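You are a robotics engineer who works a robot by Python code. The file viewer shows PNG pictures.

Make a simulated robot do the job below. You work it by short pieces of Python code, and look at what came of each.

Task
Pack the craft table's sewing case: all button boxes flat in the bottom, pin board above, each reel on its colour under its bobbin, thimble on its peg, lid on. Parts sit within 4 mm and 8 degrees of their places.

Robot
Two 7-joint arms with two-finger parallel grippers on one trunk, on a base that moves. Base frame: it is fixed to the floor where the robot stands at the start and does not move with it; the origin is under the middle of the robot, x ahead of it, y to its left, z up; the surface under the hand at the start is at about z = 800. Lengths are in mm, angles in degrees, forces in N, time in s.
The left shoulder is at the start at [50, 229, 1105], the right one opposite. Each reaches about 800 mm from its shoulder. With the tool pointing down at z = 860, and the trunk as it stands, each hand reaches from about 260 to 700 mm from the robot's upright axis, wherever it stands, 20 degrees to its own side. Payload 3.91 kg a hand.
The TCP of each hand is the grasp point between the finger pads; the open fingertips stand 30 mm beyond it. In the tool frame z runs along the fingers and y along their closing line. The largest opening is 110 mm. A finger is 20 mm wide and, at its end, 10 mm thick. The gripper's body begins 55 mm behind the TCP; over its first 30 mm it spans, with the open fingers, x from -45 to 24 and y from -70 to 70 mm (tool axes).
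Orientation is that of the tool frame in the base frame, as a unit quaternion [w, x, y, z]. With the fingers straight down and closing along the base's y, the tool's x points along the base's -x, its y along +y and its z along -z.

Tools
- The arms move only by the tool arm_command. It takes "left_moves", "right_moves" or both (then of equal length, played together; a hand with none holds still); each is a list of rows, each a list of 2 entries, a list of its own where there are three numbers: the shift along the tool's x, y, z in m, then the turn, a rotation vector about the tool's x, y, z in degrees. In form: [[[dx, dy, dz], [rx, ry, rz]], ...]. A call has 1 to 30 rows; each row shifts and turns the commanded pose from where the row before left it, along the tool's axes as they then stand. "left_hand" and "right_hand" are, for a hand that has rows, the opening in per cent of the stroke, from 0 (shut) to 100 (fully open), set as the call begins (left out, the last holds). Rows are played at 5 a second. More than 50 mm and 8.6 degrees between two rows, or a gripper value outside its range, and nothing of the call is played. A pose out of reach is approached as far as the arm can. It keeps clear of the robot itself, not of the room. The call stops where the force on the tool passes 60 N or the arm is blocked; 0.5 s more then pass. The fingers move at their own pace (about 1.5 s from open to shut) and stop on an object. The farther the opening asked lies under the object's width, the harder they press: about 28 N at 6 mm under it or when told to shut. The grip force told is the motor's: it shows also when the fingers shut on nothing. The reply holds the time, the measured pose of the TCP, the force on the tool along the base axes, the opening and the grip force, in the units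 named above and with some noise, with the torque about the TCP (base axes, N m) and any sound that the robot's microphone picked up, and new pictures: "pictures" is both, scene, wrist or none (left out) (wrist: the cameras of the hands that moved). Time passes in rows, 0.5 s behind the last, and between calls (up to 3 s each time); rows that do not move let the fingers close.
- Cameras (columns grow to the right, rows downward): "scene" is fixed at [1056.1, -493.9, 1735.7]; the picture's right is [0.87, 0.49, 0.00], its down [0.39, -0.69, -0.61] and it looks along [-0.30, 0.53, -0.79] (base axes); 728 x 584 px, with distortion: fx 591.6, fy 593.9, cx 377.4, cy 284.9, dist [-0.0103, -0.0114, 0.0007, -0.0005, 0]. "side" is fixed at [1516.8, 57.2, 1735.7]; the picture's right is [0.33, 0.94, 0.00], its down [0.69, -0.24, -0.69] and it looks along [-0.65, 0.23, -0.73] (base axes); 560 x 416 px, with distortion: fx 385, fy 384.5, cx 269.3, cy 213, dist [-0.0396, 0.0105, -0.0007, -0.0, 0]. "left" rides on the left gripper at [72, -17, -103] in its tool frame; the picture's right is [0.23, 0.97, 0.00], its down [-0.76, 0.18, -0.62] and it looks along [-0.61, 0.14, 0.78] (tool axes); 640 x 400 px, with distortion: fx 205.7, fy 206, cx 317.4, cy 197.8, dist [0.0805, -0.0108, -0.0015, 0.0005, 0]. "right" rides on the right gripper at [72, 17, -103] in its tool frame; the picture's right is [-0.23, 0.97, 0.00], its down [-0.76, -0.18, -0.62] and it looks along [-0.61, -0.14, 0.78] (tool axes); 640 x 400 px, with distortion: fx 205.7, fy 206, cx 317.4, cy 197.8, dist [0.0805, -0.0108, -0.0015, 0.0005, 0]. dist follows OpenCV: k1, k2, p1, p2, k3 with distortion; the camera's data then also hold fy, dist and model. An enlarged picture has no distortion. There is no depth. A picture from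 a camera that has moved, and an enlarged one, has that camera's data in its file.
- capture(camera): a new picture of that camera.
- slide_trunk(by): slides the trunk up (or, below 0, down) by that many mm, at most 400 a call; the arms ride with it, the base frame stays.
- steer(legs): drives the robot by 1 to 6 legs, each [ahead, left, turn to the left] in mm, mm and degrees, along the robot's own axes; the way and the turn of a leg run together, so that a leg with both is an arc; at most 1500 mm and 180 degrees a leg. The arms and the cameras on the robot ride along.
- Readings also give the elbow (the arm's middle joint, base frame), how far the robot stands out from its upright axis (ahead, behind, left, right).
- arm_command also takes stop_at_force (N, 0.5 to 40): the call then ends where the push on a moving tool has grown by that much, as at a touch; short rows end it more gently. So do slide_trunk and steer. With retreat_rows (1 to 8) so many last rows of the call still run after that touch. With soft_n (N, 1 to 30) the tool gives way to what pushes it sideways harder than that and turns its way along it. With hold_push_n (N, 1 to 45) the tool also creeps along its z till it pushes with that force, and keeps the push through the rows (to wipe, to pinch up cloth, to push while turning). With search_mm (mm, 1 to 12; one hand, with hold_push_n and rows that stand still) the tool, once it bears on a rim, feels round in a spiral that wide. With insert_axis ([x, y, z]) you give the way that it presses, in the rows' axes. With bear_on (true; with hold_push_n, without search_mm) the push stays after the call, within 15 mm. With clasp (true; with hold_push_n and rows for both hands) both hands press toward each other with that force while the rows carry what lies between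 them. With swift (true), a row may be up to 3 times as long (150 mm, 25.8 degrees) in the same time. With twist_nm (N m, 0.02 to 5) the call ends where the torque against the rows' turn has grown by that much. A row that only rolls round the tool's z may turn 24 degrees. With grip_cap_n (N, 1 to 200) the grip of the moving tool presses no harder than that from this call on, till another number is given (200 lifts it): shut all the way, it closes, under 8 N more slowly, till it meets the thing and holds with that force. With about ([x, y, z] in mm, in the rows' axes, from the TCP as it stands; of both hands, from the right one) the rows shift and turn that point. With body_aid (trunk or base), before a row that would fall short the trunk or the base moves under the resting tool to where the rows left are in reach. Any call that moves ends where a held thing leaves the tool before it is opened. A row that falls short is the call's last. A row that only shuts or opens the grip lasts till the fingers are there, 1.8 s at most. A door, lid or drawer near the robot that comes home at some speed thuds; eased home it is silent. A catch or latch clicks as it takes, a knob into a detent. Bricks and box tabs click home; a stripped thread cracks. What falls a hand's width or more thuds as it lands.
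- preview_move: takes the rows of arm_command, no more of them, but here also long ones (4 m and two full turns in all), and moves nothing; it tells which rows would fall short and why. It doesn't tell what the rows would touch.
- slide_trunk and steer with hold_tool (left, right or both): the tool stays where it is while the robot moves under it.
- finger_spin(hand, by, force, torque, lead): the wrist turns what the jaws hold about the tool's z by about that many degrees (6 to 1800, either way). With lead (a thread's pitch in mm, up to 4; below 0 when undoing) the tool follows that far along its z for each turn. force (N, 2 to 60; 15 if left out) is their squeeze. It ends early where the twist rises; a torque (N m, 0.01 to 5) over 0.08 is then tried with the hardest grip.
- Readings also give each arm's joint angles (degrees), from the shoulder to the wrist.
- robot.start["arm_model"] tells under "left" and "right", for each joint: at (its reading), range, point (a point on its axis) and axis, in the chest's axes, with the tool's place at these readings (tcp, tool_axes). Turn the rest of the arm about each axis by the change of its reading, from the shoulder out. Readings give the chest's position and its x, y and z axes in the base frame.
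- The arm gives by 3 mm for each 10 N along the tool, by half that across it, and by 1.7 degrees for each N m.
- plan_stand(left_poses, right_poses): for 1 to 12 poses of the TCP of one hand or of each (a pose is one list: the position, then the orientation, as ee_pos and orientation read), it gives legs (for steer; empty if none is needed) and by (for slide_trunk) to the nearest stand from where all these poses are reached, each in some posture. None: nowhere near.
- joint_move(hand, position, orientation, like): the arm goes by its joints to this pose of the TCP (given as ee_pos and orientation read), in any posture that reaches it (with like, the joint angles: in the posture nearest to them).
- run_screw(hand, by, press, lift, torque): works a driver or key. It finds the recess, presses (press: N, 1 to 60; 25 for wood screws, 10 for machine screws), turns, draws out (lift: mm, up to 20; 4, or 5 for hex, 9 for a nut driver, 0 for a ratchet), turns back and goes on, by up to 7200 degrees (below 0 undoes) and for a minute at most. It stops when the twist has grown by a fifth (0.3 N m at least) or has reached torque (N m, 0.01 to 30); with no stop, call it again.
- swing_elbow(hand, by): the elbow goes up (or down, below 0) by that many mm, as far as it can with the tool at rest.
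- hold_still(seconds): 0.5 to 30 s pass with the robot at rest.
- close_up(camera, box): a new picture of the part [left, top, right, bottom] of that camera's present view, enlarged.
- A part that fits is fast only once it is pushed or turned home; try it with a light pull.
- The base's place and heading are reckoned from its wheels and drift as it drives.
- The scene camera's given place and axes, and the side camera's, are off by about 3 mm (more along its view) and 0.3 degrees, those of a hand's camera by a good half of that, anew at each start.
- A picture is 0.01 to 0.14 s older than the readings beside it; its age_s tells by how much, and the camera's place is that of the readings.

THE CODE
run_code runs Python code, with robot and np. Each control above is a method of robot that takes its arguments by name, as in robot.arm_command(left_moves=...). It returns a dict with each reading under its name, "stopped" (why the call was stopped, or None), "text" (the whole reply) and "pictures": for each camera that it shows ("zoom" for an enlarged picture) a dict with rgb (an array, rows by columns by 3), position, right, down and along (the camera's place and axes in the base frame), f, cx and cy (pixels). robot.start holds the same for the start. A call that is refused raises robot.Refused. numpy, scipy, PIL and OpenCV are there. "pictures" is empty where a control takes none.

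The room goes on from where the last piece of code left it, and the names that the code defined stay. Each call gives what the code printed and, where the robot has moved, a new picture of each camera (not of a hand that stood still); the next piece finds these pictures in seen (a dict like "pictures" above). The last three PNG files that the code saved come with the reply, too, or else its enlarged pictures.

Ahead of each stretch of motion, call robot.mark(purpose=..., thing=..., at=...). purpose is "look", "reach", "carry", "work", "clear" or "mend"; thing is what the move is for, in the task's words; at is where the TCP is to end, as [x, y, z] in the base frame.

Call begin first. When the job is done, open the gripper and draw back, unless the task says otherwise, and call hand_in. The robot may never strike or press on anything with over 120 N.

Request:
begin()

```text
The code runs in /workdir/runs/start0.
t: 0.0
left_ee_pos: [435.9, 289.9, 1143.1]
left_orientation: [0.0, -0.001, 1.0, 0.0]
left_wrist_force: [-0.4, -0.1, -0.1]
left_wrist_torque: [0.06, -0.01, 0.01]
left_finger_gap: 110.0
left_finger_force: 0.1
left_joint angles: [-28.7, 135.8, 44.5, 92.2, 129.3, -93.5, 32.0]
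left_elbow: [174.9, 433.8, 1302.0]
right_ee_pos: [463.0, -126.6, 1082.6]
right_orientation: [0.001, 0.0, 1.0, -0.001]
right_wrist_force: [-0.4, 0.1, -0.7]
right_wrist_torque: [-0.01, -0.01, -0.01]
right_finger_gap: 109.9
right_finger_force: 0.1
right_joint angles: [99.8, 29.7, -72.9, 90.5, -80.6, 111.7, -116.2]
right_elbow: [325.0, -365.5, 1156.5]
trunk travel left (down, up): [-325.0, 178.0]
robot x, y, heading: [-0.0, -3.5, -0.1]
stands out: [509.0, 295.0, 509.0, 435.0]
chest position: [-0.1, 0.6, 1104.5]
chest axes: [[1.0, 0.0, 0.0], [0.0, 1.0, 0.0], [0.0, 0.0, 1.0]]
at 0 s; pictures: scene, right, left, side
```

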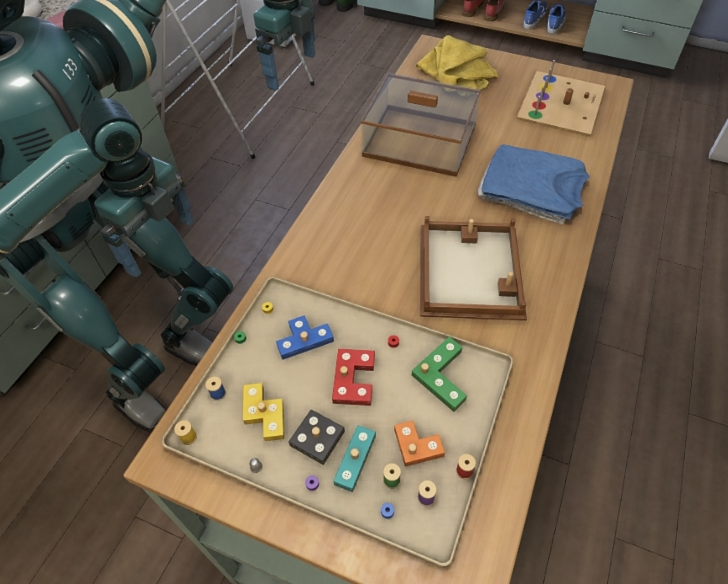

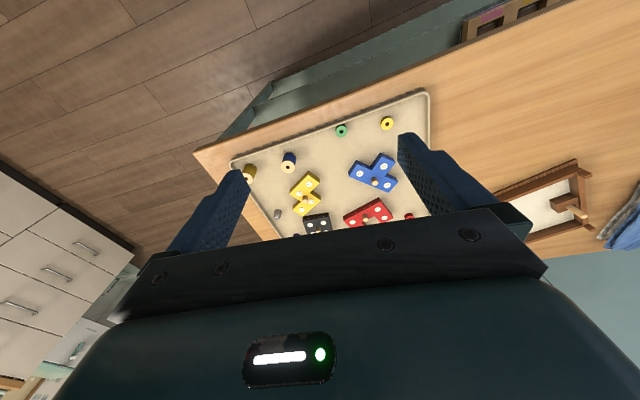

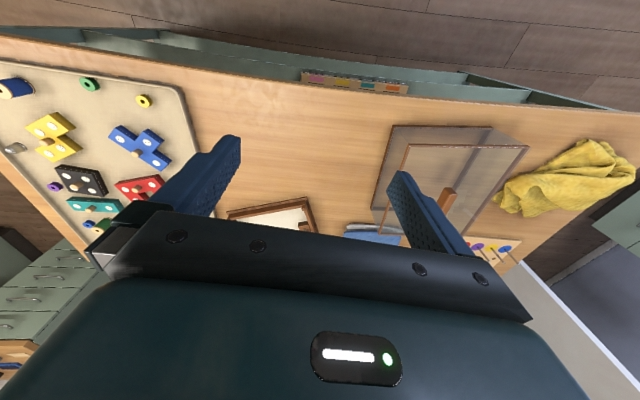

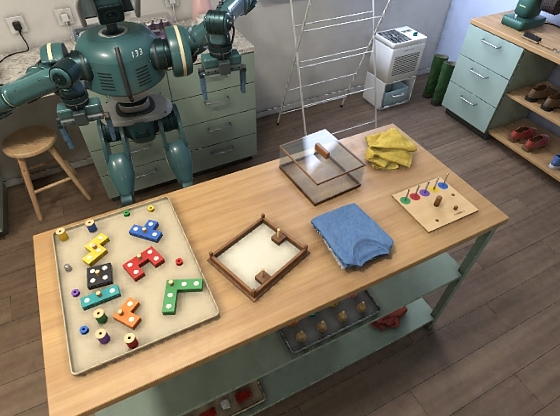

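```python
from PIL import Image
import cv2, json
print(robot.start.keys())
for k,v in robot.start.items():
    if k not in('pictures','text'): print(k,v)
print({k:(v if k!='rgb' else v.shape) for k,v in robot.start['pictures']['scene'].items()})
def save(p,name): Image.fromarray(p['rgb']).save(name)
Z={}
def zoom(cam,box,name):
    r=robot.close_up(camera=cam,box=box)
    p=r['pictures']['zoom']; Z[name]=p; save(p,name+'.png'); return p
p=zoom('scene',[400,200,550,330],'case_sc')
print({k:(v if k!='rgb' else v.shape) for k,v in p.items()})
zoom('scene',[505,50,625,145],'board_sc')
zoom('scene',[350,60,500,185],'lid_sc')
```

```text
dict_keys(['stopped', 'text', 't', 'left_ee_pos', 'left_orientation', 'left_wrist_force', 'left_wrist_torque', 'left_finger_gap', 'left_finger_force', 'left_joint angles', 'left_elbow', 'right_ee_pos', 'right_orientation', 'right_wrist_force', 'right_wrist_torque', 'right_finger_gap', 'right_finger_force', 'right_joint angles', 'right_elbow', 'trunk travel left (down, up)', 'robot x, y, heading', 'stands out', 'chest position', 'chest axes', 'pictures', 'arm_model'])
stopped None
t 0.0
left_ee_pos [435.9, 289.9, 1143.1]
left_orientation [0.0, -0.001, 1.0, 0.0]
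left_wrist_force [-0.4, -0.1, -0.1]
left_wrist_torque [0.06, -0.01, 0.01]
left_finger_gap 110.0
left_finger_force 0.1
left_joint angles [-28.7, 135.8, 44.5, 92.2, 129.3, -93.5, 32.0]
left_elbow [174.9, 433.8, 1302.0]
right_ee_pos [463.0, -126.6, 1082.6]
right_orientation [0.001, 0.0, 1.0, -0.001]
right_wrist_force [-0.4, 0.1, -0.7]
right_wrist_torque [-0.01, -0.01, -0.01]
right_finger_gap 109.9
right_finger_force 0.1
right_joint angles [99.8, 29.7, -72.9, 90.5, -80.6, 111.7, -116.2]
right_elbow [325.0, -365.5, 1156.5]
trunk travel left (down, up) [-325.0, 178.0]
robot x, y, heading [-0.0, -3.5, -0.1]
stands out [509.0, 295.0, 509.0, 435.0]
chest position [-0.1, 0.6, 1104.5]
chest axes [[1.0, 0.0, 0.0], [0.0, 1.0, 0.0], [0.0, 0.0, 1.0]]
arm_model {'left': {'at': [-28.65, 135.82, 44.49, 92.23, 129.3, -93.55, 32.03], 'range': [[-66.0, 170.0], [-23.0, 147.0], [-147.0, 147.0], [2.0, 144.0], [-164.0, 164.0], [-115.0, 115.0], [-172.0, 172.0]], 'point': [[50.0, 164.6, 0.0], [50.0, 229.0, 0.0], [82.0, 293.8, 58.5], [173.8, 435.0, 196.8], [262.6, 397.7, 215.4], [435.2, 289.7, 228.0], [435.2, 289.7, 173.0]], 'axis': [[0.0, -1.0, 0.0], [0.8775, 0.0, -0.4795], [-0.3439, -0.6969, -0.6294], [0.3766, 0.5116, -0.7723], [-0.8462, 0.5293, -0.0619], [-0.5303, -0.8478, -0.0001], [-0.0001, 0.0, 1.0]], 'slides': [False, False, False, False, False, False, False], 'tcp': [435.2, 289.7, 38.0], 'tool_axes': [[-1.0, 0.0, -0.0001], [0.0, 1.0, 0.0], [0.0001, 0.0, -1.0]]}, 'right': {'at': [99.84, 29.75, -72.92, 90.46, -80.62, 111.67, -116.19], 'range': [[-66.0, 170.0], [-23.0, 147.0], [-147.0, 147.0], [2.0, 144.0], [-164.0, 164.0], [-115.0, 115.0], [-172.0, 172.0]], 'point': [[50.0, -164.6, 0.0], [50.0, -229.0, 0.0], [129.6, -275.1, 13.8], [323.5, -366.2, 53.4], [380.1, -295.9, 91.9], [463.8, -125.8,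 167.2], [463.8, -125.8, 112.2]], 'axis': [[0.0, -1.0, 0.0], [0.171, 0.0, -0.9853], [0.8555, -0.4962, 0.1484], [-0.307, -0.255, 0.9169], [0.4103, 0.8339, 0.3692], [-0.8973, 0.4414, 0.0001], [-0.0001, 0.0, -1.0]], 'slides': [False, False, False, False, False, False, False], 'tcp': [463.8, -125.8, -22.8], 'tool_axes': [[-1.0, 0.0, 0.0001], [0.0, 1.0, 0.0], [-0.0001, 0.0, -1.0]]}}
{'position': array([1056.1, -493.9, 1735.7]), 'right': array([0.8735, 0.4869, 0.    ]), 'down': array([ 0.3852, -0.6911, -0.6115]), 'along': array([-0.2977,  0.5342, -0.7912]), 'f': 591.6, 'cx': 377.4, 'cy': 284.9, 'fy': 593.9, 'dist': array([-0.0103, -0.0114,  0.0007, -0.0005,  0.    ]), 'model': 'radial', 'age_s': 0.018, 'rgb': (584, 728, 3)}
{'position': array([1056.1, -493.9, 1735.7]), 'right': array([0.8735, 0.4869, 0.    ]), 'down': array([ 0.3852, -0.6911, -0.6115]), 'along': array([-0.2977,  0.5342, -0.7912]), 'f': 2650.1, 'cx': -74.0, 'cy': 379.6, 'age_s': 0.018, 'rgb': (581, 728, 3)}
at 0 s; pictures: case_sc.png, board_sc.png, lid_sc.png
```

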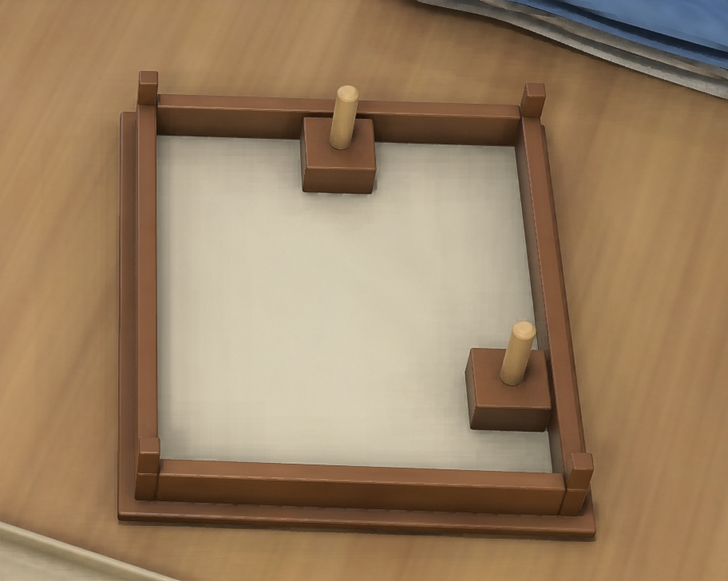

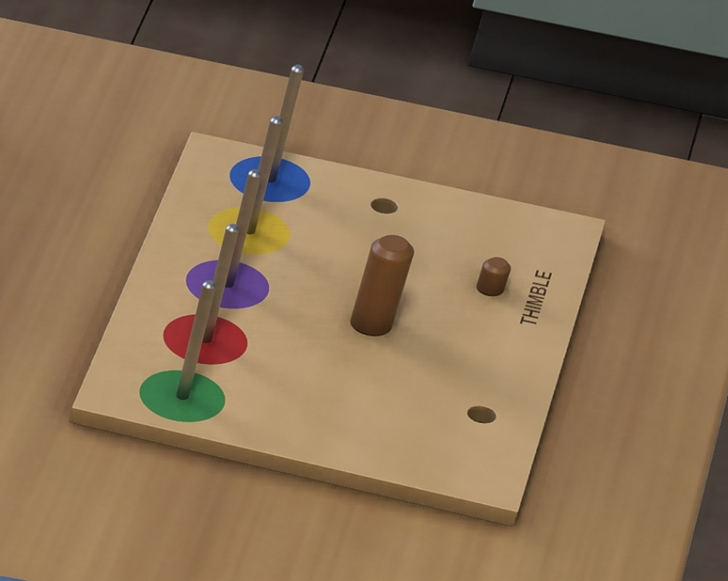

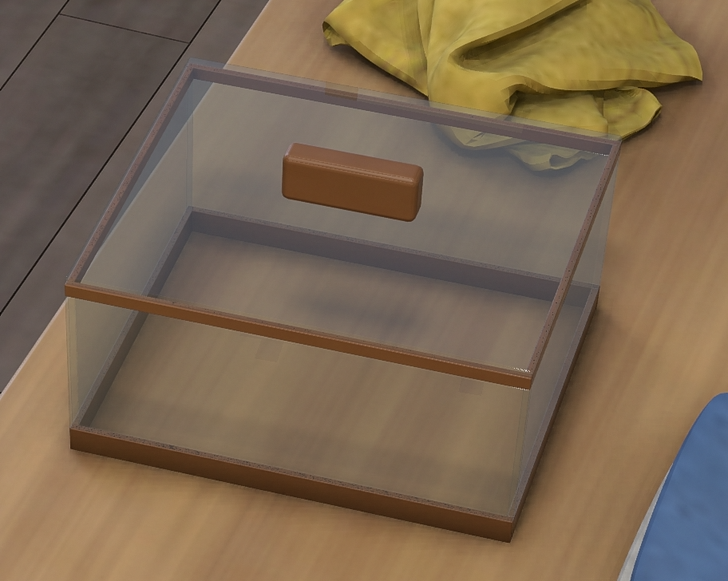

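```python
zoom('scene',[160,270,360,450],'tr1')
zoom('scene',[320,320,520,480],'tr2')
zoom('scene',[230,390,490,570],'tr3')
```

```text
at 0 s; pictures: tr1.png, tr2.png, tr3.png
```

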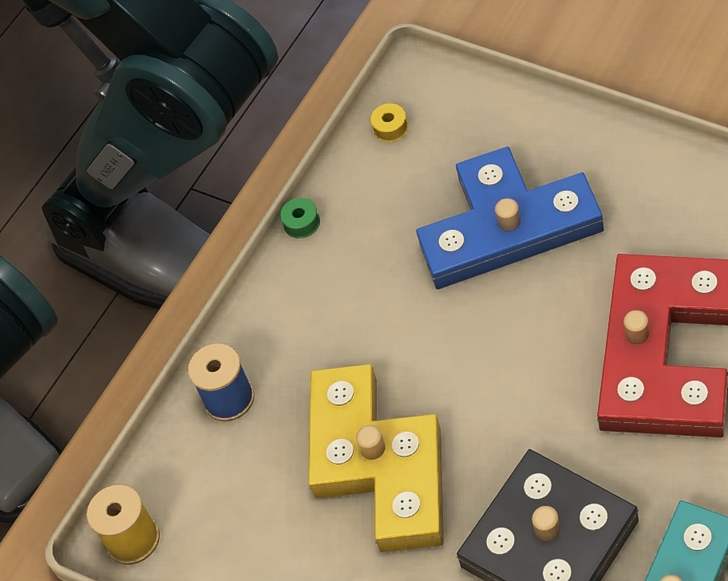

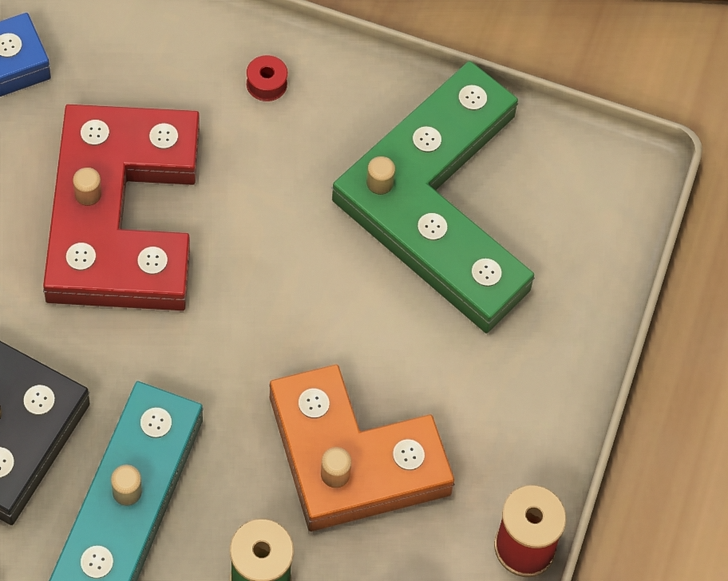

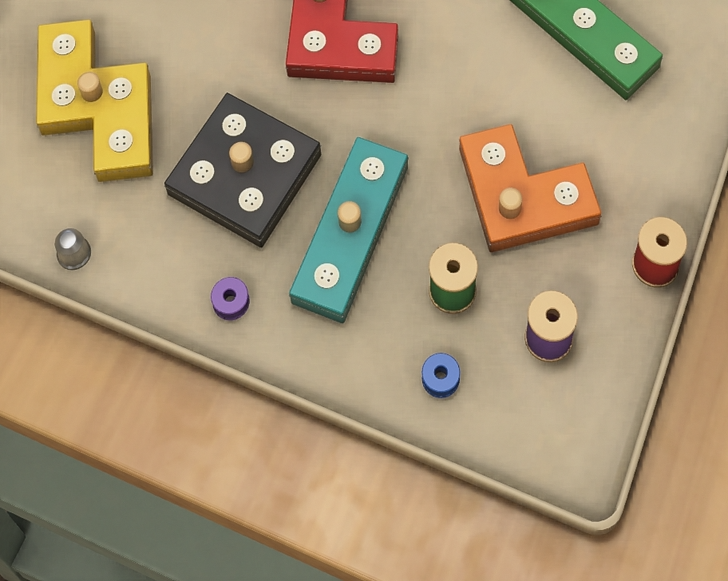

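```python
zoom('side',[200,205,320,310],'case_sd')
zoom('side',[385,165,485,245],'board_sd')
zoom('side',[270,120,375,210],'lid_sd')
```

```text
at 0 s; pictures: case_sd.png, board_sd.png, lid_sd.png
```

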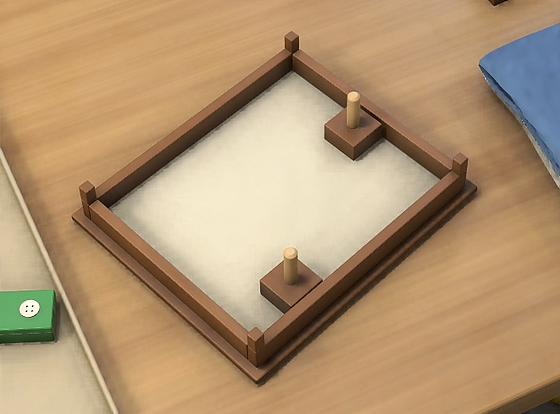

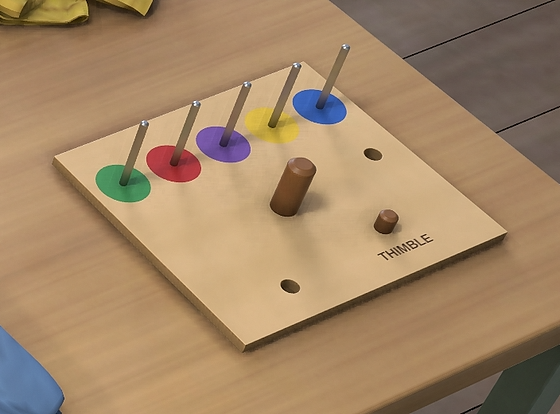

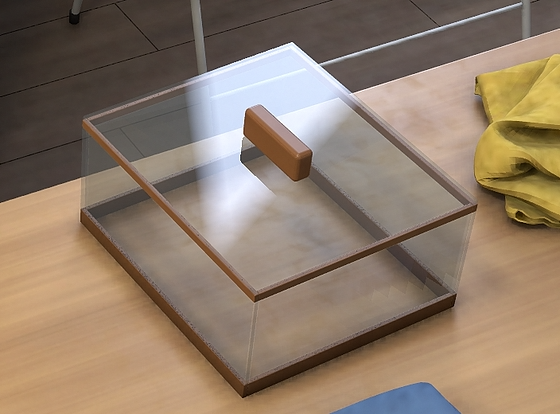

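```python
zoom('side',[45,195,185,300],'trs1')
zoom('side',[60,265,215,375],'trs2')
```

```text
at 0 s; pictures: trs1.png, trs2.png
```

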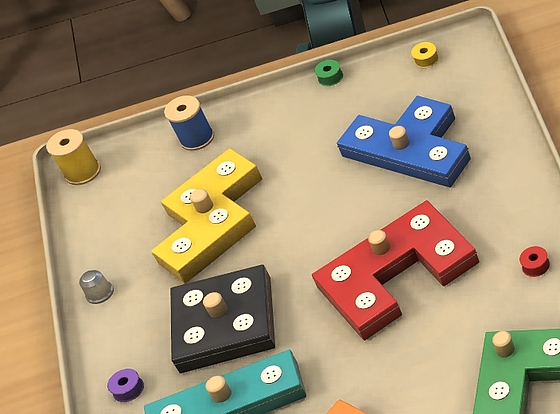

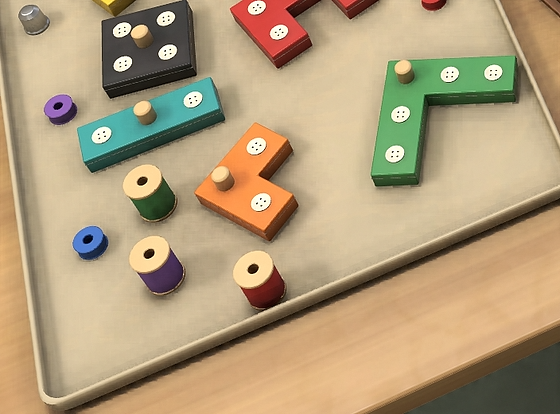

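```python
np.set_printoptions(precision=1,suppress=True,linewidth=160)
def ray(p,uv):
    uv=np.array(uv,float)
    fy=p.get('fy',p['f'])
    if p.get('dist') is not None:
        K=np.array([[p['f'],0,p['cx']],[0,fy,p['cy']],[0,0,1]])
        x,y=cv2.undistortPointsIter(uv.reshape(1,1,2),K,np.array(p['dist'],float),None,None,(3,100,1e-9)).ravel() if hasattr(cv2,'undistortPointsIter') else cv2.undistortPoints(uv.reshape(1,1,2),K,np.array(p['dist'],float)).ravel()
    else:
        x=(uv[0]-p['cx'])/p['f']; y=(uv[1]-p['cy'])/fy
    d=np.array(p['right'])*x+np.array(p['down'])*y+np.array(p['along'])
    return np.array(p['position'],float),d/np.linalg.norm(d)
def proj(p,X):
    X=np.atleast_2d(np.array(X,float))-np.array(p['position'])
    c=np.stack([X@np.array(p['right']),X@np.array(p['down']),X@np.array(p['along'])],1)
    x=c[:,0]/c[:,2]; y=c[:,1]/c[:,2]
    if p.get('dist') is not None:
        k1,k2,p1,p2,k3=p['dist']; r2=x*x+y*y; s=1+k1*r2+k2*r2**2+k3*r2**3
        x,y=x*s+2*p1*x*y+p2*(r2+2*x*x), y*s+p1*(r2+2*y*y)+2*p2*x*y
    return np.stack([x*p['f']+p['cx'],y*p.get('fy',p['f'])+p['cy']],1)
def onz(p,uv,z):
    o,d=ray(p,uv); return o+d*(z-o[2])/d[2]
def tri(*obs):
    A=np.zeros((3,3));b=np.zeros(3);rs=[]
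    for p,uv in obs:
        if isinstance(p,str): p=Z[p]
        o,d=ray(p,uv);M=np.eye(3)-np.outer(d,d);A+=M;b+=M@o;rs.append((o,M))
    X=np.linalg.solve(A,b)
    return X,np.array([np.linalg.norm(M@(X-o)) for o,M in rs])
print('case')
for n,a,b in [('dowelA',(348,92),(354,95)),('dowelB',(524,328),(291,251)),('post FL',(148,76),(292,36)),('post FR',(534,88),(461,158)),('post NR',(582,459),(255,333)),('post NL',(149,444),(86,187)),
  ('plate NR',(595,532),(260,379)),('plate NL',(118,514),(72,216)),('floor FL',(158,136),(293,70))]:
    print(n,*tri(('case_sc',a),('case_sd',b)))
print('board')
for n,a,b in [('c1',(191,132),(302,62)),('c2',(605,220),(507,233)),('c3',(517,513),(245,346)),('c4',(73,408),(53,157)),('h1',(384,205),(373,154)),('h2',(481,414),(290,286)),('knob',(393,245),(302,164)),('thpeg',(496,264),(389,214)),
  ('blue tip',(297,68),(345,46)),('green tip',(208,285),(145,122)),('blue base',(271,178),(320,106)),('green base',(182,396),(123,183))]:
    print(n,*tri(('board_sc',a),('board_sd',b)))
print('lid')
for n,a,b in [('top NL',(65,286),(82,119)),('top NR',(531,378),(254,295)),('top FR',(621,141),(477,205)),('top FL',(191,60),(293,42)),('bot NR',(511,542),(243,397)),('bot NL',(71,448),(81,222))]:
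    print(n,*tri(('lid_sc',a),('lid_sd',b)))
print('tray')
for n,a,b in [('blue knob',('tr1',(507,207)),('trs1',(397,131))),('yel knob',('tr1',(370,435)),('trs1',(199,195))),('red knob',('tr2',(86,179)),('trs1',(377,236))),('green knob',('tr2',(381,167)),('trs2',(403,66))),('orange knob',('tr2',(336,460)),('trs2',(220,173))),
 ('yel reel',('tr1',(114,509)),('trs1',(65,142))),('blue reel',('tr1',(213,366)),('trs1',(182,107))),('red reel',('tr2',(534,516)),('trs2',(253,269))),('ybob',('tr1',(388,117)),('trs1',(424,50))),('bbob',('tr3',(441,372)),('trs2',(88,239))),('green btn',('tr2',(486,271)),('trs2',(394,154))),('green btn',('tr2',(472,96)),('trs2',(493,73))),('thimble',('tr3',(68,238)),('trs1',(91,277)))]:
    print(n,*tri(a,b))
```

```text
case
dowelA [813.3 336.  861.2] [1.3 1.3]
dowelB [934.3 243.9 862.3] [0.9 0.9]
post FL [722.9 316.6 843.5] [1.1 1.1]
post FR [883.7 396.4 843.4] [0.4 0.4]
post NR [979.  202.7 846.7] [0.4 0.4]
post NL [818.3 123.3 845.7] [0.7 0.7]
plate NR [993.3 200.2 808.5] [1.5 1.5]
plate NL [813.1 109.4 808.9] [1. 1.]
floor FL [731.6 313.7 811.1] [2. 2.]
board
c1 [728.  998.4 807. ] [0.3 0.3]
c2 [ 913.9 1020.8  807.1] [0.6 0.6]
c3 [939.8 799.6 807.7] [0.2 0.2]
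c4 [754.8 777.1 808.2] [0.6 0.6]
h1 [823.5 985.2 807.2] [0.2 0.2]
h2 [907.1 856.5 808. ] [0. 0.]
knob [845.8 895.9 846.9] [0.4 0.4]
thpeg [883.1 946.4 819.5] [0.1 0.1]
blue tip [771.2 979.6 862.3] [0.5 0.5]
green tip [791.  809.  861.9] [1. 1.]
blue base [772.2 980.1 807.9] [0.6 0.6]
green base [792.1 807.9 808. ] [0.7 0.7]
lid
top NL [480.  461.3 902.5] [2.7 2.7]
top NR [709.5 504.2 904. ] [1.1 1.1]
top FR [671.7 702.1 901.9] [0.5 0.5]
top FL [442.5 659.4 903.8] [2.9 2.9]
bot NR [710.7 504.6 802.4] [1.5 1.5]
bot NL [480.4 462.6 799.6] [1.9 1.9]
tray
blue knob [656.7 -49.5 841. ] [2.1 2.1]
yel knob [ 672.3 -199.8  841.4] [2.1 2.1]
red knob [756.1 -76.2 840.3] [1.8 1.8]
green knob [876.2  -3.1 841.1] [1.2 1.2]
orange knob [ 923.9 -143.8  842. ] [1.1 1.1]
yel reel [ 586.8 -295.6  846.1] [2.4 2.4]
blue reel [ 578.6 -208.4  845.6] [2.8 2.8]
red reel [1009.6 -127.   846.8] [0.8 0.8]
ybob [550.  -19.4 818.4] [2.6 2.6]
bbob [ 932.9 -241.9  821.6] [1.2 1.2]
green btn [941.6 -22.8 828.6] [0.5 0.5]
green btn [895.5  61.7 827.3] [0.5 0.5]
thimble [ 714.3 -281.1  829. ] [1.6 1.6]
at 0 s; pictures: none, as the robot has not moved
```

```python
S0=robot.start['pictures']
sc=S0['scene']; sd=S0['side']
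for n,uv in [('near right',(124,474)),('near left',(422,35)),('far left',(633,79)),('far edge',(513,583))]:
    print(n,onz(sc,uv,800))
for n,uv in [('near right',(33,236)),('near left',(395,124)),('far left',(509,217)),('far edge',(85,415))]:
    print(n,onz(sd,uv,800))
for n,uv in [('t1',(271,279)),('t2',(512,356)),('t3',(450,565)),('t4',(163,442))]:
    print(n,onz(sc,uv,815))
print('feet',onz(sc,(160,420),20),onz(sc,(210,358),20))
zoom('scene',[0,0,330,480],'robot_sc'); zoom('side',[0,0,280,250],'robot_sd')
def pose(x,y,z,yaw=0):
    # fingers down; yaw about base z from the default orientation
    a=np.radians(yaw)/2
    return [x,y,z,0.0,-np.sin(a),np.cos(a),0.0]
for nm,l,r in [('far reel',None,[pose(1010,-127,860)]),('tray+case',None,[pose(1010,-127,860),pose(933,-242,850),pose(550,-19,850),pose(587,-296,860),pose(820,330,920),pose(900,250,900)]),
   ('board',[pose(846,896,865),pose(862,262,930,20)],None),('lid',[pose(576,582,950,10),pose(851,260,1060,-64)],None)]:
    try:
        kw={}
        if l: kw['left_poses']=l
        if r: kw['right_poses']=r
        print(nm,robot.plan_stand(**kw)['text'])
    except Exception as e: print(nm,e)
```

```text
near right [ 534.4 -394.8  800. ]
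near left [ 364.2 1020.6  800. ]
far left [ 971.1 1103.6  800. ]
far edge [1139. -240.  800.]
near right [ 528.2 -396.3  800. ]
near left [ 368.1 1037.7  800. ]
far left [ 970.7 1103.4  800. ]
far edge [1138.9 -251.3  800. ]
t1 [518.2  37.9 815. ]
t2 [1000.  105.  815.]
t3 [1049.2 -265.9  815. ]
t4 [ 560.8 -325.4  815. ]
feet [  76.2 -129.4   20. ] [ 70.9 122.5  20. ]
far reel legs: [[825.0, -675.0, 0.0], [0.0, 0.0, 90.0]]
by: 0.0
tray+case legs: None
by: None
board legs: None
by: None
lid legs: [[150.0, 75.0, 0.0], [0.0, 0.0, -60.0]]
by: 100.0
at 0 s; pictures: scene, side, robot_sc.png, robot_sd.png
```

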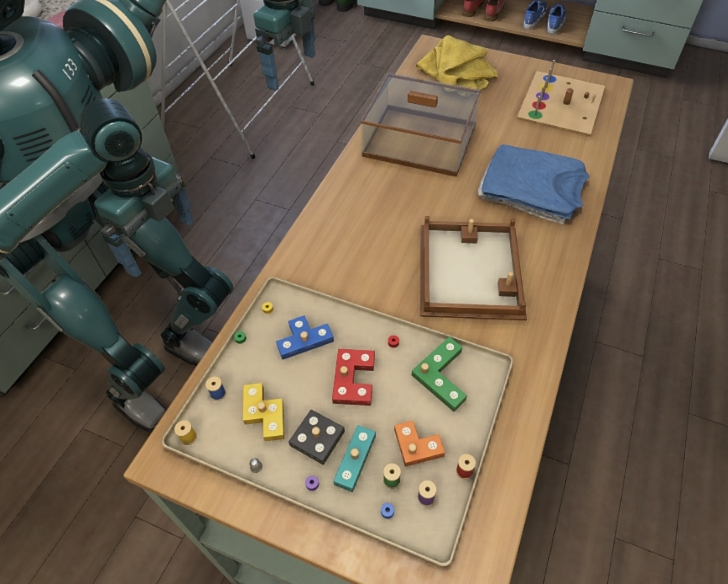

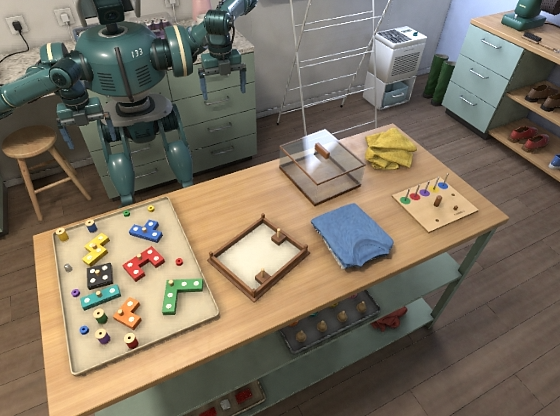

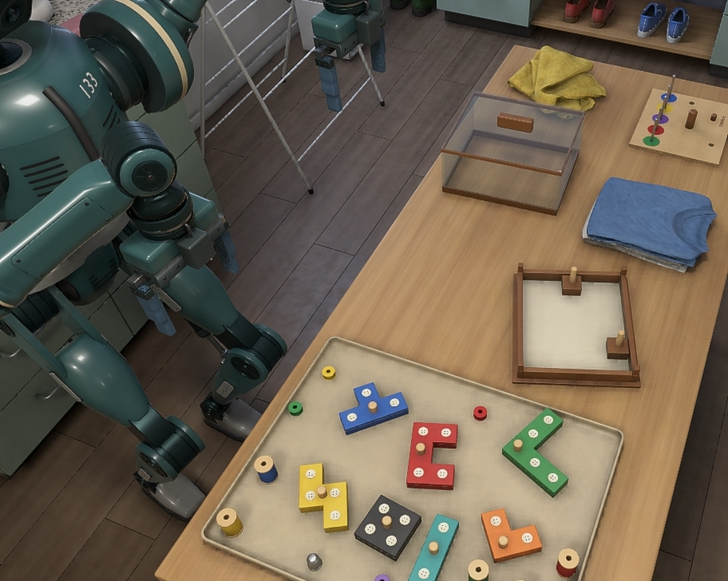

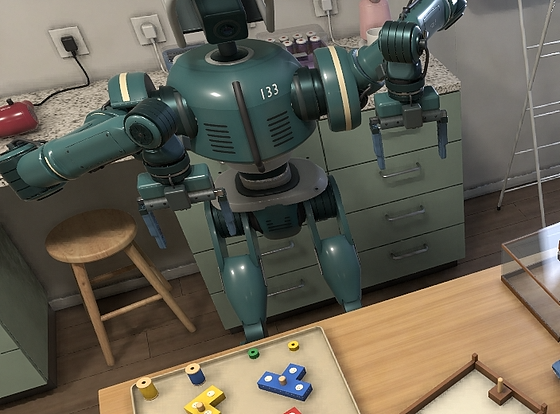

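```python
def ps(l=None,r=None):
    kw={}
    if l: kw['left_poses']=l
    if r: kw['right_poses']=r
    try:
        o=robot.plan_stand(**kw); return o['legs'],o['by']
    except Exception as e: return str(e)
for x in (650,750,800,850,880,910,940,970,1000):
    print(x,ps(r=[pose(x,200,860)]),ps(l=[pose(x,200,860)]))
print('board only',ps(l=[pose(846,896,865)]))
def ony(p,uv,y):
    o,d=ray(p,uv); return o+d*(y-o[1])/d[1]
p=Z['robot_sc']
print('knee L',ony(p,(262,352),125),ony(p,(286,350),125),'knee R',ony(p,(178,440),-125),ony(p,(203,440),-125))
print('toe',ony(p,(262,425),125),ony(p,(203,505),-125))
zoom('left',[0,0,640,200],'l_under'); zoom('right',[180,0,560,200],'r_under')
```

```text
650 ([[150.0, 150.0, 0.0], [0.0, 0.0, 15.0]], 0.0) ([[150.0, 0.0, 0.0]], 0.0)
750 ([[150.0, 225.0, 0.0], [0.0, 0.0, 30.0]], 0.0) ([[150.0, 0.0, 0.0], [0.0, 0.0, -15.0]], 0.0)
800 ([[150.0, 75.0, 0.0], [0.0, 0.0, 60.0]], 0.0) ([[150.0, 0.0, 0.0], [0.0, 0.0, -30.0]], 0.0)
850 ([[150.0, 150.0, 0.0], [0.0, 0.0, 60.0]], 0.0) ([[150.0, 75.0, 0.0], [0.0, 0.0, -60.0]], 0.0)
880 ([[150.0, 225.0, 0.0], [0.0, 0.0, 60.0]], 0.0) ([[150.0, 75.0, 0.0], [0.0, 0.0, -60.0]], 0.0)
910 ([[150.0, 225.0, 0.0], [0.0, 0.0, 60.0]], 0.0) ([[150.0, 75.0, 0.0], [0.0, 0.0, -60.0]], 0.0)
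940 ([[150.0, 225.0, 0.0], [0.0, 0.0, 60.0]], 0.0) ([[150.0, 75.0, 0.0], [0.0, 0.0, -60.0]], 0.0)
970 (None, None) (None, None)
1000 (None, None) (None, None)
board only ([[75.0, 750.0, 0.0], [0.0, 0.0, -60.0]], 0.0)
knee L [206.4 125.  478.2] [287.2 125.  537.1] knee R [ 177.  -125.   444.3] [ 276.  -125.   527.2]
toe [ 95.  125.   79.8] [  97.5 -125.    50.3]
at 0 s; pictures: scene, side, l_under.png, r_under.png
```

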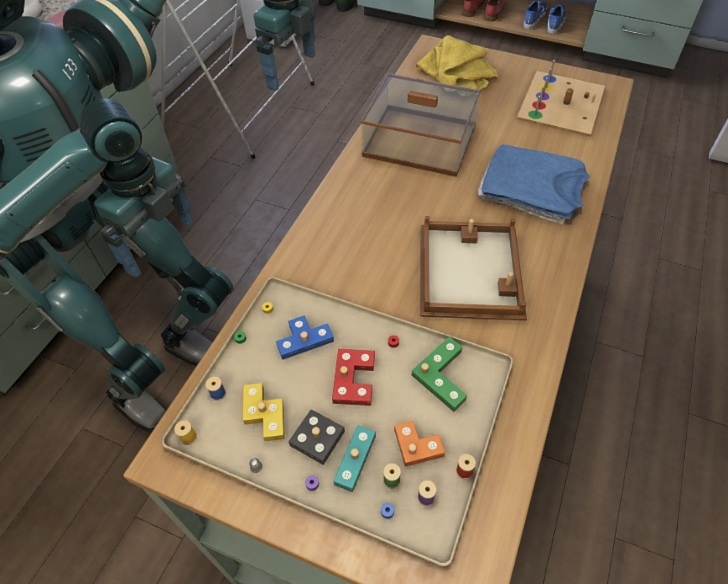

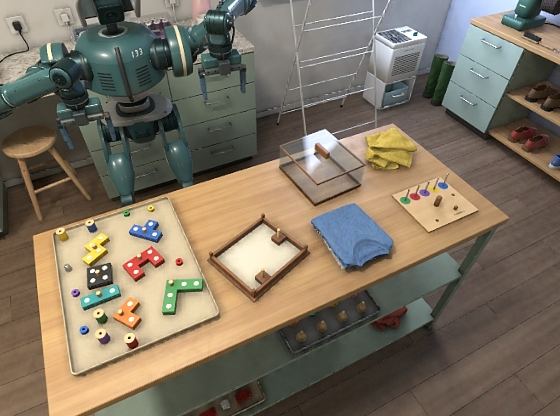

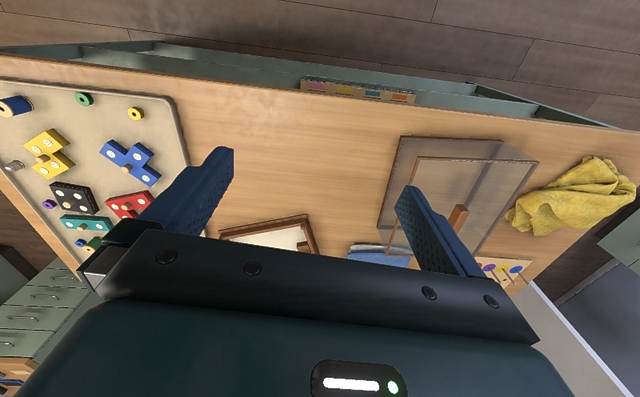

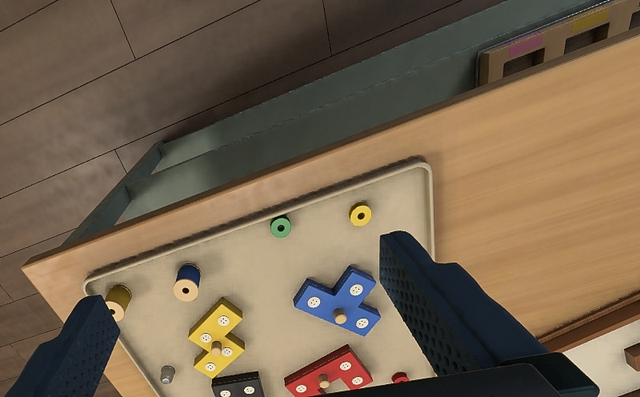

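```python
from scipy.spatial.transform import Rotation as Rot
from scipy.optimize import least_squares
TA=np.radians(6.65); e1=np.array([np.cos(TA),np.sin(TA)]); e2=np.array([-np.sin(TA),np.cos(TA)]); EDGE=481.5
def tab(p): p=np.array(p)[:2]; return np.array([p@e1-EDGE,p@e2])
def untab(d,s): return e1*(d+EDGE)+e2*s
for s in (-100,0,100,200,330,450,600):
    lo,hi=430,600;best=None
    for i in range(5):
        m=(lo+hi)/2; xy=untab(m,s); r=ps(l=[pose(xy[0],xy[1],860,-30)])
        if r[0] is not None and r[0] and r[0][0][0]<500 and -400<r[0][0][1]<1000: lo=m;best=r
        else: hi=m
    if best: print(s,round(lo),best,tab(best[0][0][:2]))
print('rack feet',onz(sc,(252,157),0),onz(sc,(312,84),0))
print('stool',onz(sd,(27,141),600),onz(sd,(40,220),0),onz(sd,(90,199),0),'cab',onz(sd,(106,199),0),onz(sd,(230,166),0))
```

```text
0 478 ([[150.0, 150.0, 0.0], [0.0, 0.0, -90.0]], 0.0) [-315.1  131.6]
100 488 ([[150.0, 150.0, 0.0], [0.0, 0.0, -60.0]], -100.0) [-315.1  131.6]
200 499 ([[150.0, 225.0, 0.0], [0.0, 0.0, -60.0]], 0.0) [-306.5  206.1]
330 494 ([[150.0, 225.0, 0.0], [0.0, 0.0, -60.0]], 0.0) [-306.5  206.1]
450 467 ([[150.0, 225.0, 0.0], [0.0, 0.0, -60.0]], -100.0) [-306.5  206.1]
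600 467 ([[75.0, 600.0, 0.0], [0.0, 0.0, -60.0]], 0.0) [-337.5  587.3]
rack feet [-434.2 1032.8    0. ] [-504.4 1630.2    0. ]
stool [-366.6 -566.   600. ] [-441.9 -751.     0. ] [-530.9 -449.5    0. ] cab [-495.8 -350.6    0. ] [-546.4  494.6    0. ]
at 0 s; pictures: scene, side
```

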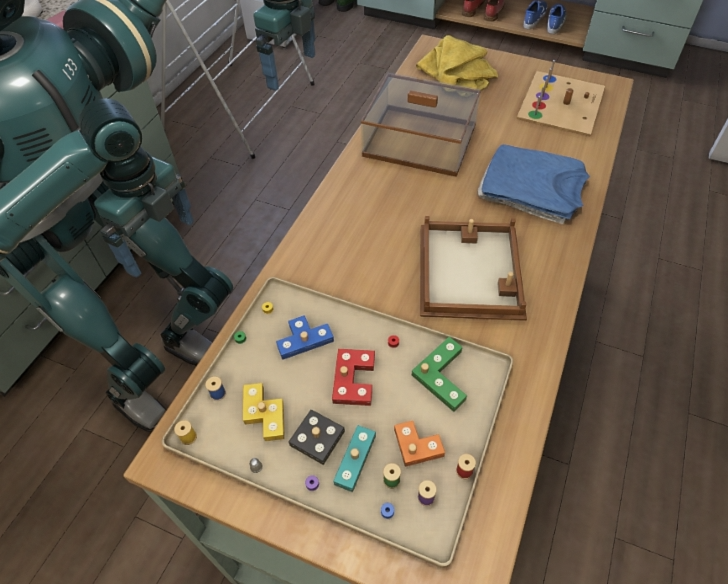

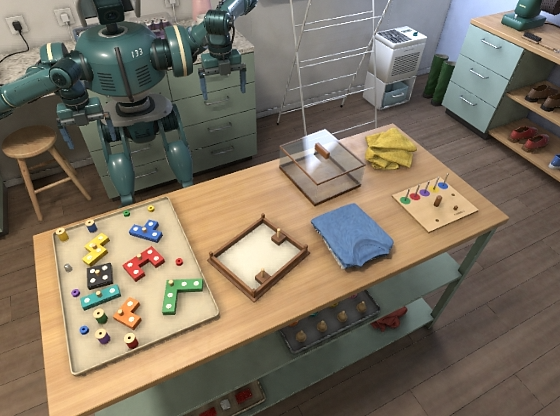

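```python
SH={'blue':[(-1,0),(0,0),(1,0),(0,1)],'red':[(0,-1),(0,0),(0,1),(1,-1),(1,1)],'green':[(0,0),(1,0),(2,0),(0,1),(0,2)],
    'yellow':[(0,2),(0,1),(1,1),(1,0)],'black':[(0,0),(1,0),(0,1),(1,1)],'teal':[(-1,0),(0,0),(1,0)],'orange':[(0,0),(1,0),(0,1)]}
def rotc(c,k):
    for _ in range(k%4): c=[(-y,x) for x,y in c]
    return c
free={(u,v) for u in range(5) for v in range(6)}-{(2,5),(4,1)}
sols=[]
def solve(free,left,cur):
    if not left: sols.append(dict(cur)); return
    c0=min(free)
    for n in left:
        seen_=set()
        for k in range(4):
            cs=rotc(SH[n],k); m=min(cs); off=(c0[0]-m[0],c0[1]-m[1])
            pl=frozenset((x+off[0],y+off[1]) for x,y in cs)
            if pl in seen_ or not pl<=free: continue
            seen_.add(pl); cur[n]=(k,off,pl); solve(free-pl,[a for a in left if a!=n],cur); del cur[n]
solve(free,list(SH),{})
print(len(sols))
LET={'blue':'B','red':'R','green':'G','yellow':'Y','black':'K','teal':'T','orange':'O'}
for s in sols:
    g=[['#']*5 for _ in range(6)]
    for n,(k,off,pl) in s.items():
        for u,v in pl: g[5-v][u]=LET[n]
    print('\n'.join(' '.join(r) for r in g),{n:(k,off) for n,(k,off,pl) in s.items()},'\n')
def zoomat(cam,X,name,mag=6,ref=None):
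    p=ref if ref is not None else S0[cam]
    H,W=p['rgb'].shape[:2]; u,v=proj(p,X)[0]; w,h=W/mag/2,H/mag/2
    u=min(max(u,w),W-w); v=min(max(v,h),H-h)
    r=robot.close_up(camera=cam,box=[int(round(u-w)),int(round(v-h)),int(round(u+w)),int(round(v+h))])
    Z[name]=r['pictures']['zoom']; return Z[name]
K0={'blue':(657,-48),'yellow':(672,-200),'red':(770,-70),'green':(900,5),'orange':(930,-135),'black':(768,-205),'teal':(840,-208)}
for n,xy in K0.items():
    zoomat('scene',[*xy,828],n+'_sc'); zoomat('side',[*xy,828],n+'_sd')
for n in ('yellow','black','green'): save(Z[n+'_sc'],n+'_sc.png')
```

```text
1
K K # O G
K K O O G
T Y G G G
T Y Y R R
T B Y R #
B B B R R {'blue': (0, (1, 0)), 'teal': (1, (0, 2)), 'black': (0, (0, 4)), 'yellow': (0, (1, 1)), 'green': (1, (4, 3)), 'orange': (1, (3, 4)), 'red': (0, (3, 1))}
at 0 s; pictures: yellow_sc.png, black_sc.png, green_sc.png
```

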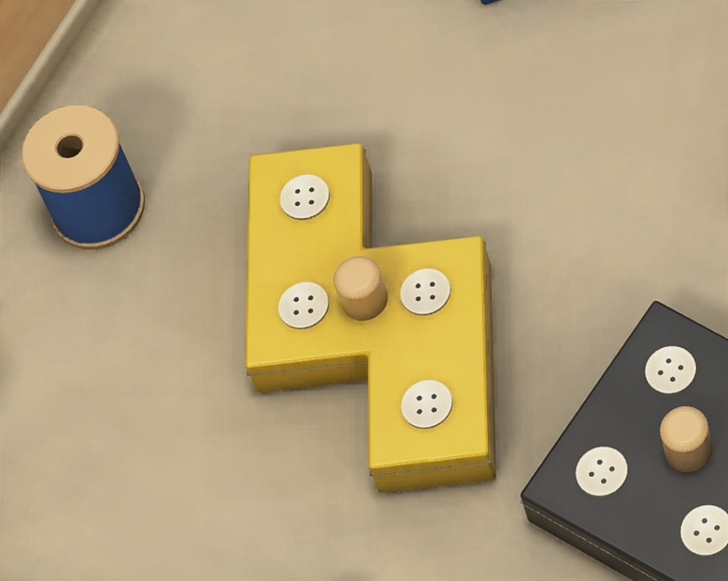

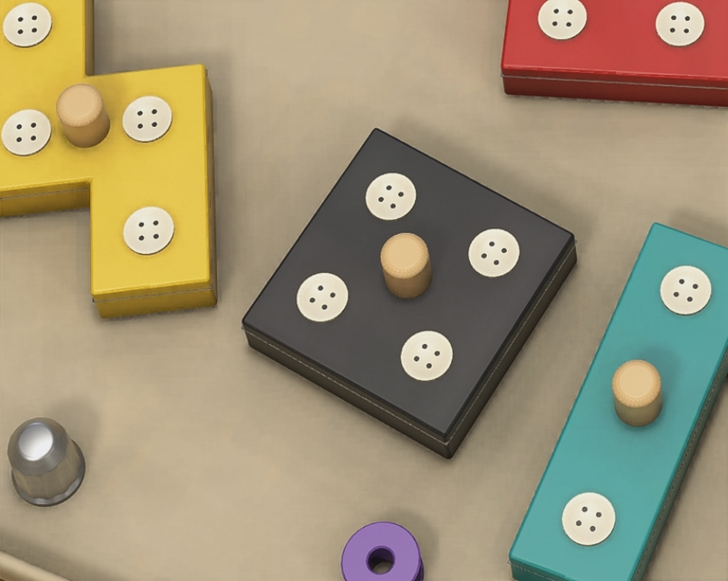

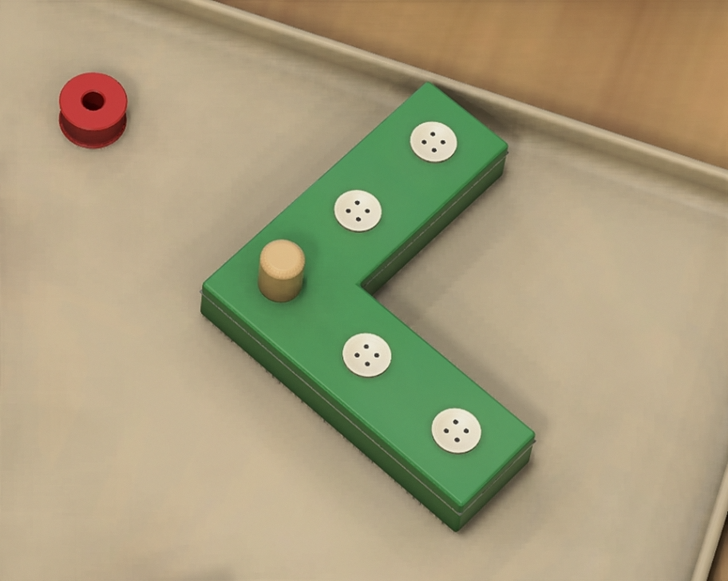

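```python
from scipy import ndimage as ndi
def R2(a): a=np.radians(a); return np.array([[np.cos(a),-np.sin(a)],[np.sin(a),np.cos(a)]])
def buttons(p,amin=150):
    im=p['rgb'].astype(float); mn=im.min(2); mx=im.max(2)
    m=(mn>165)&((mx-mn)<48)
    m=ndi.binary_opening(m,iterations=1); f=ndi.binary_fill_holes(m); lab,n=ndi.label(f); out=[]
    g=im.mean(2)
    for i,sl in enumerate(ndi.find_objects(lab)):
        b=lab==i+1; a=b.sum()
        if a<amin or a>30000: continue
        core=ndi.binary_erosion(b,iterations=max(2,int(np.sqrt(a)*0.13)))
        if core.sum()<20: continue
        med=np.median(g[core]); dk=np.clip(med-g-20,0,None)*core
        l2,n2=ndi.label(dk>25)
        if n2!=4: continue
        cs=np.array([ndi.center_of_mass(dk*ndi.binary_dilation(l2==j+1)) for j in range(4)])[:,::-1]
        out.append(cs.mean(0))
    return np.array(out)
for n in K0:
    for c in ('sc','sd'):
        p=Z[n+'_'+c]; b=buttons(p)
        P=np.array([onz(p,uv,828)[:2] for uv in b]); 
        P=P[np.linalg.norm(P-np.array(K0[n]),axis=1)<75] if len(P) else P
        print(n,c,P.round(1).tolist())
```

```text
blue sc [[632.3, -31.2], [679.5, -25.4], [638.0, -78.5]]
blue sd [[628.6, -27.5], [634.2, -75.1], [676.3, -22.0]]
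yellow sc [[640.3, -184.7], [687.2, -192.1], [660.1, -212.0], [707.0, -219.4]]
yellow sd [[636.1, -181.9], [683.5, -189.6], [703.3, -217.2]]
red sc [[743.7, -47.5], [774.1, -32.9], [772.6, -108.3], [803.0, -93.8]]
red sd [[740.8, -44.8], [771.4, -30.4], [769.7, -106.2], [800.3, -91.8]]
green sc [[896.5, 60.5], [887.0, 28.0], [909.9, -13.8], [942.3, -23.2]]
green sd [[894.9, 62.3], [885.3, 29.8], [908.1, -12.4], [940.6, -22.0]]
orange sc [[901.8, -120.2], [949.4, -121.2]]
orange sd [[899.6, -118.9], [947.6, -120.2]]
black sc [[759.7, -178.6], [707.0, -219.3], [793.4, -178.8], [759.5, -212.3], [793.1, -212.5]]
black sd [[703.1, -217.2], [756.5, -176.6], [756.1, -210.5], [790.4, -177.0], [790.1, -210.9]]
teal sc [[793.4, -178.8], [844.5, -162.5], [793.1, -212.5], [853.9, -229.4]]
teal sd [[790.3, -176.9], [789.9, -210.8], [841.9, -161.0], [851.1, -228.1]]
at 0 s; pictures: none, as the robot has not moved
```

```python
def up(p,name,s=2):
    Image.fromarray(p['rgb']).resize((int(p['rgb'].shape[1]*s),int(p['rgb'].shape[0]*s)),Image.LANCZOS).save(name+'.png')
zoomat('scene',[830,300,830],'caseA_sc'); zoomat('scene',[870,215,825],'caseB_sc'); zoomat('side',[851,260,825],'case6_sd',mag=5.3)
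zoomat('left',[780,230,825],'case_l0',mag=6)
for n in ('blue','yellow','red','black'):
    zoomat('left',[*K0[n],828],n+'_l0'); zoomat('right',[*K0[n],828],n+'_r0')
up(Z['caseA_sc'],'a'); up(Z['case6_sd'],'b',2.4); up(Z['case_l0'],'c')
```

```text
at 0 s; pictures: a.png, b.png, c.png
```

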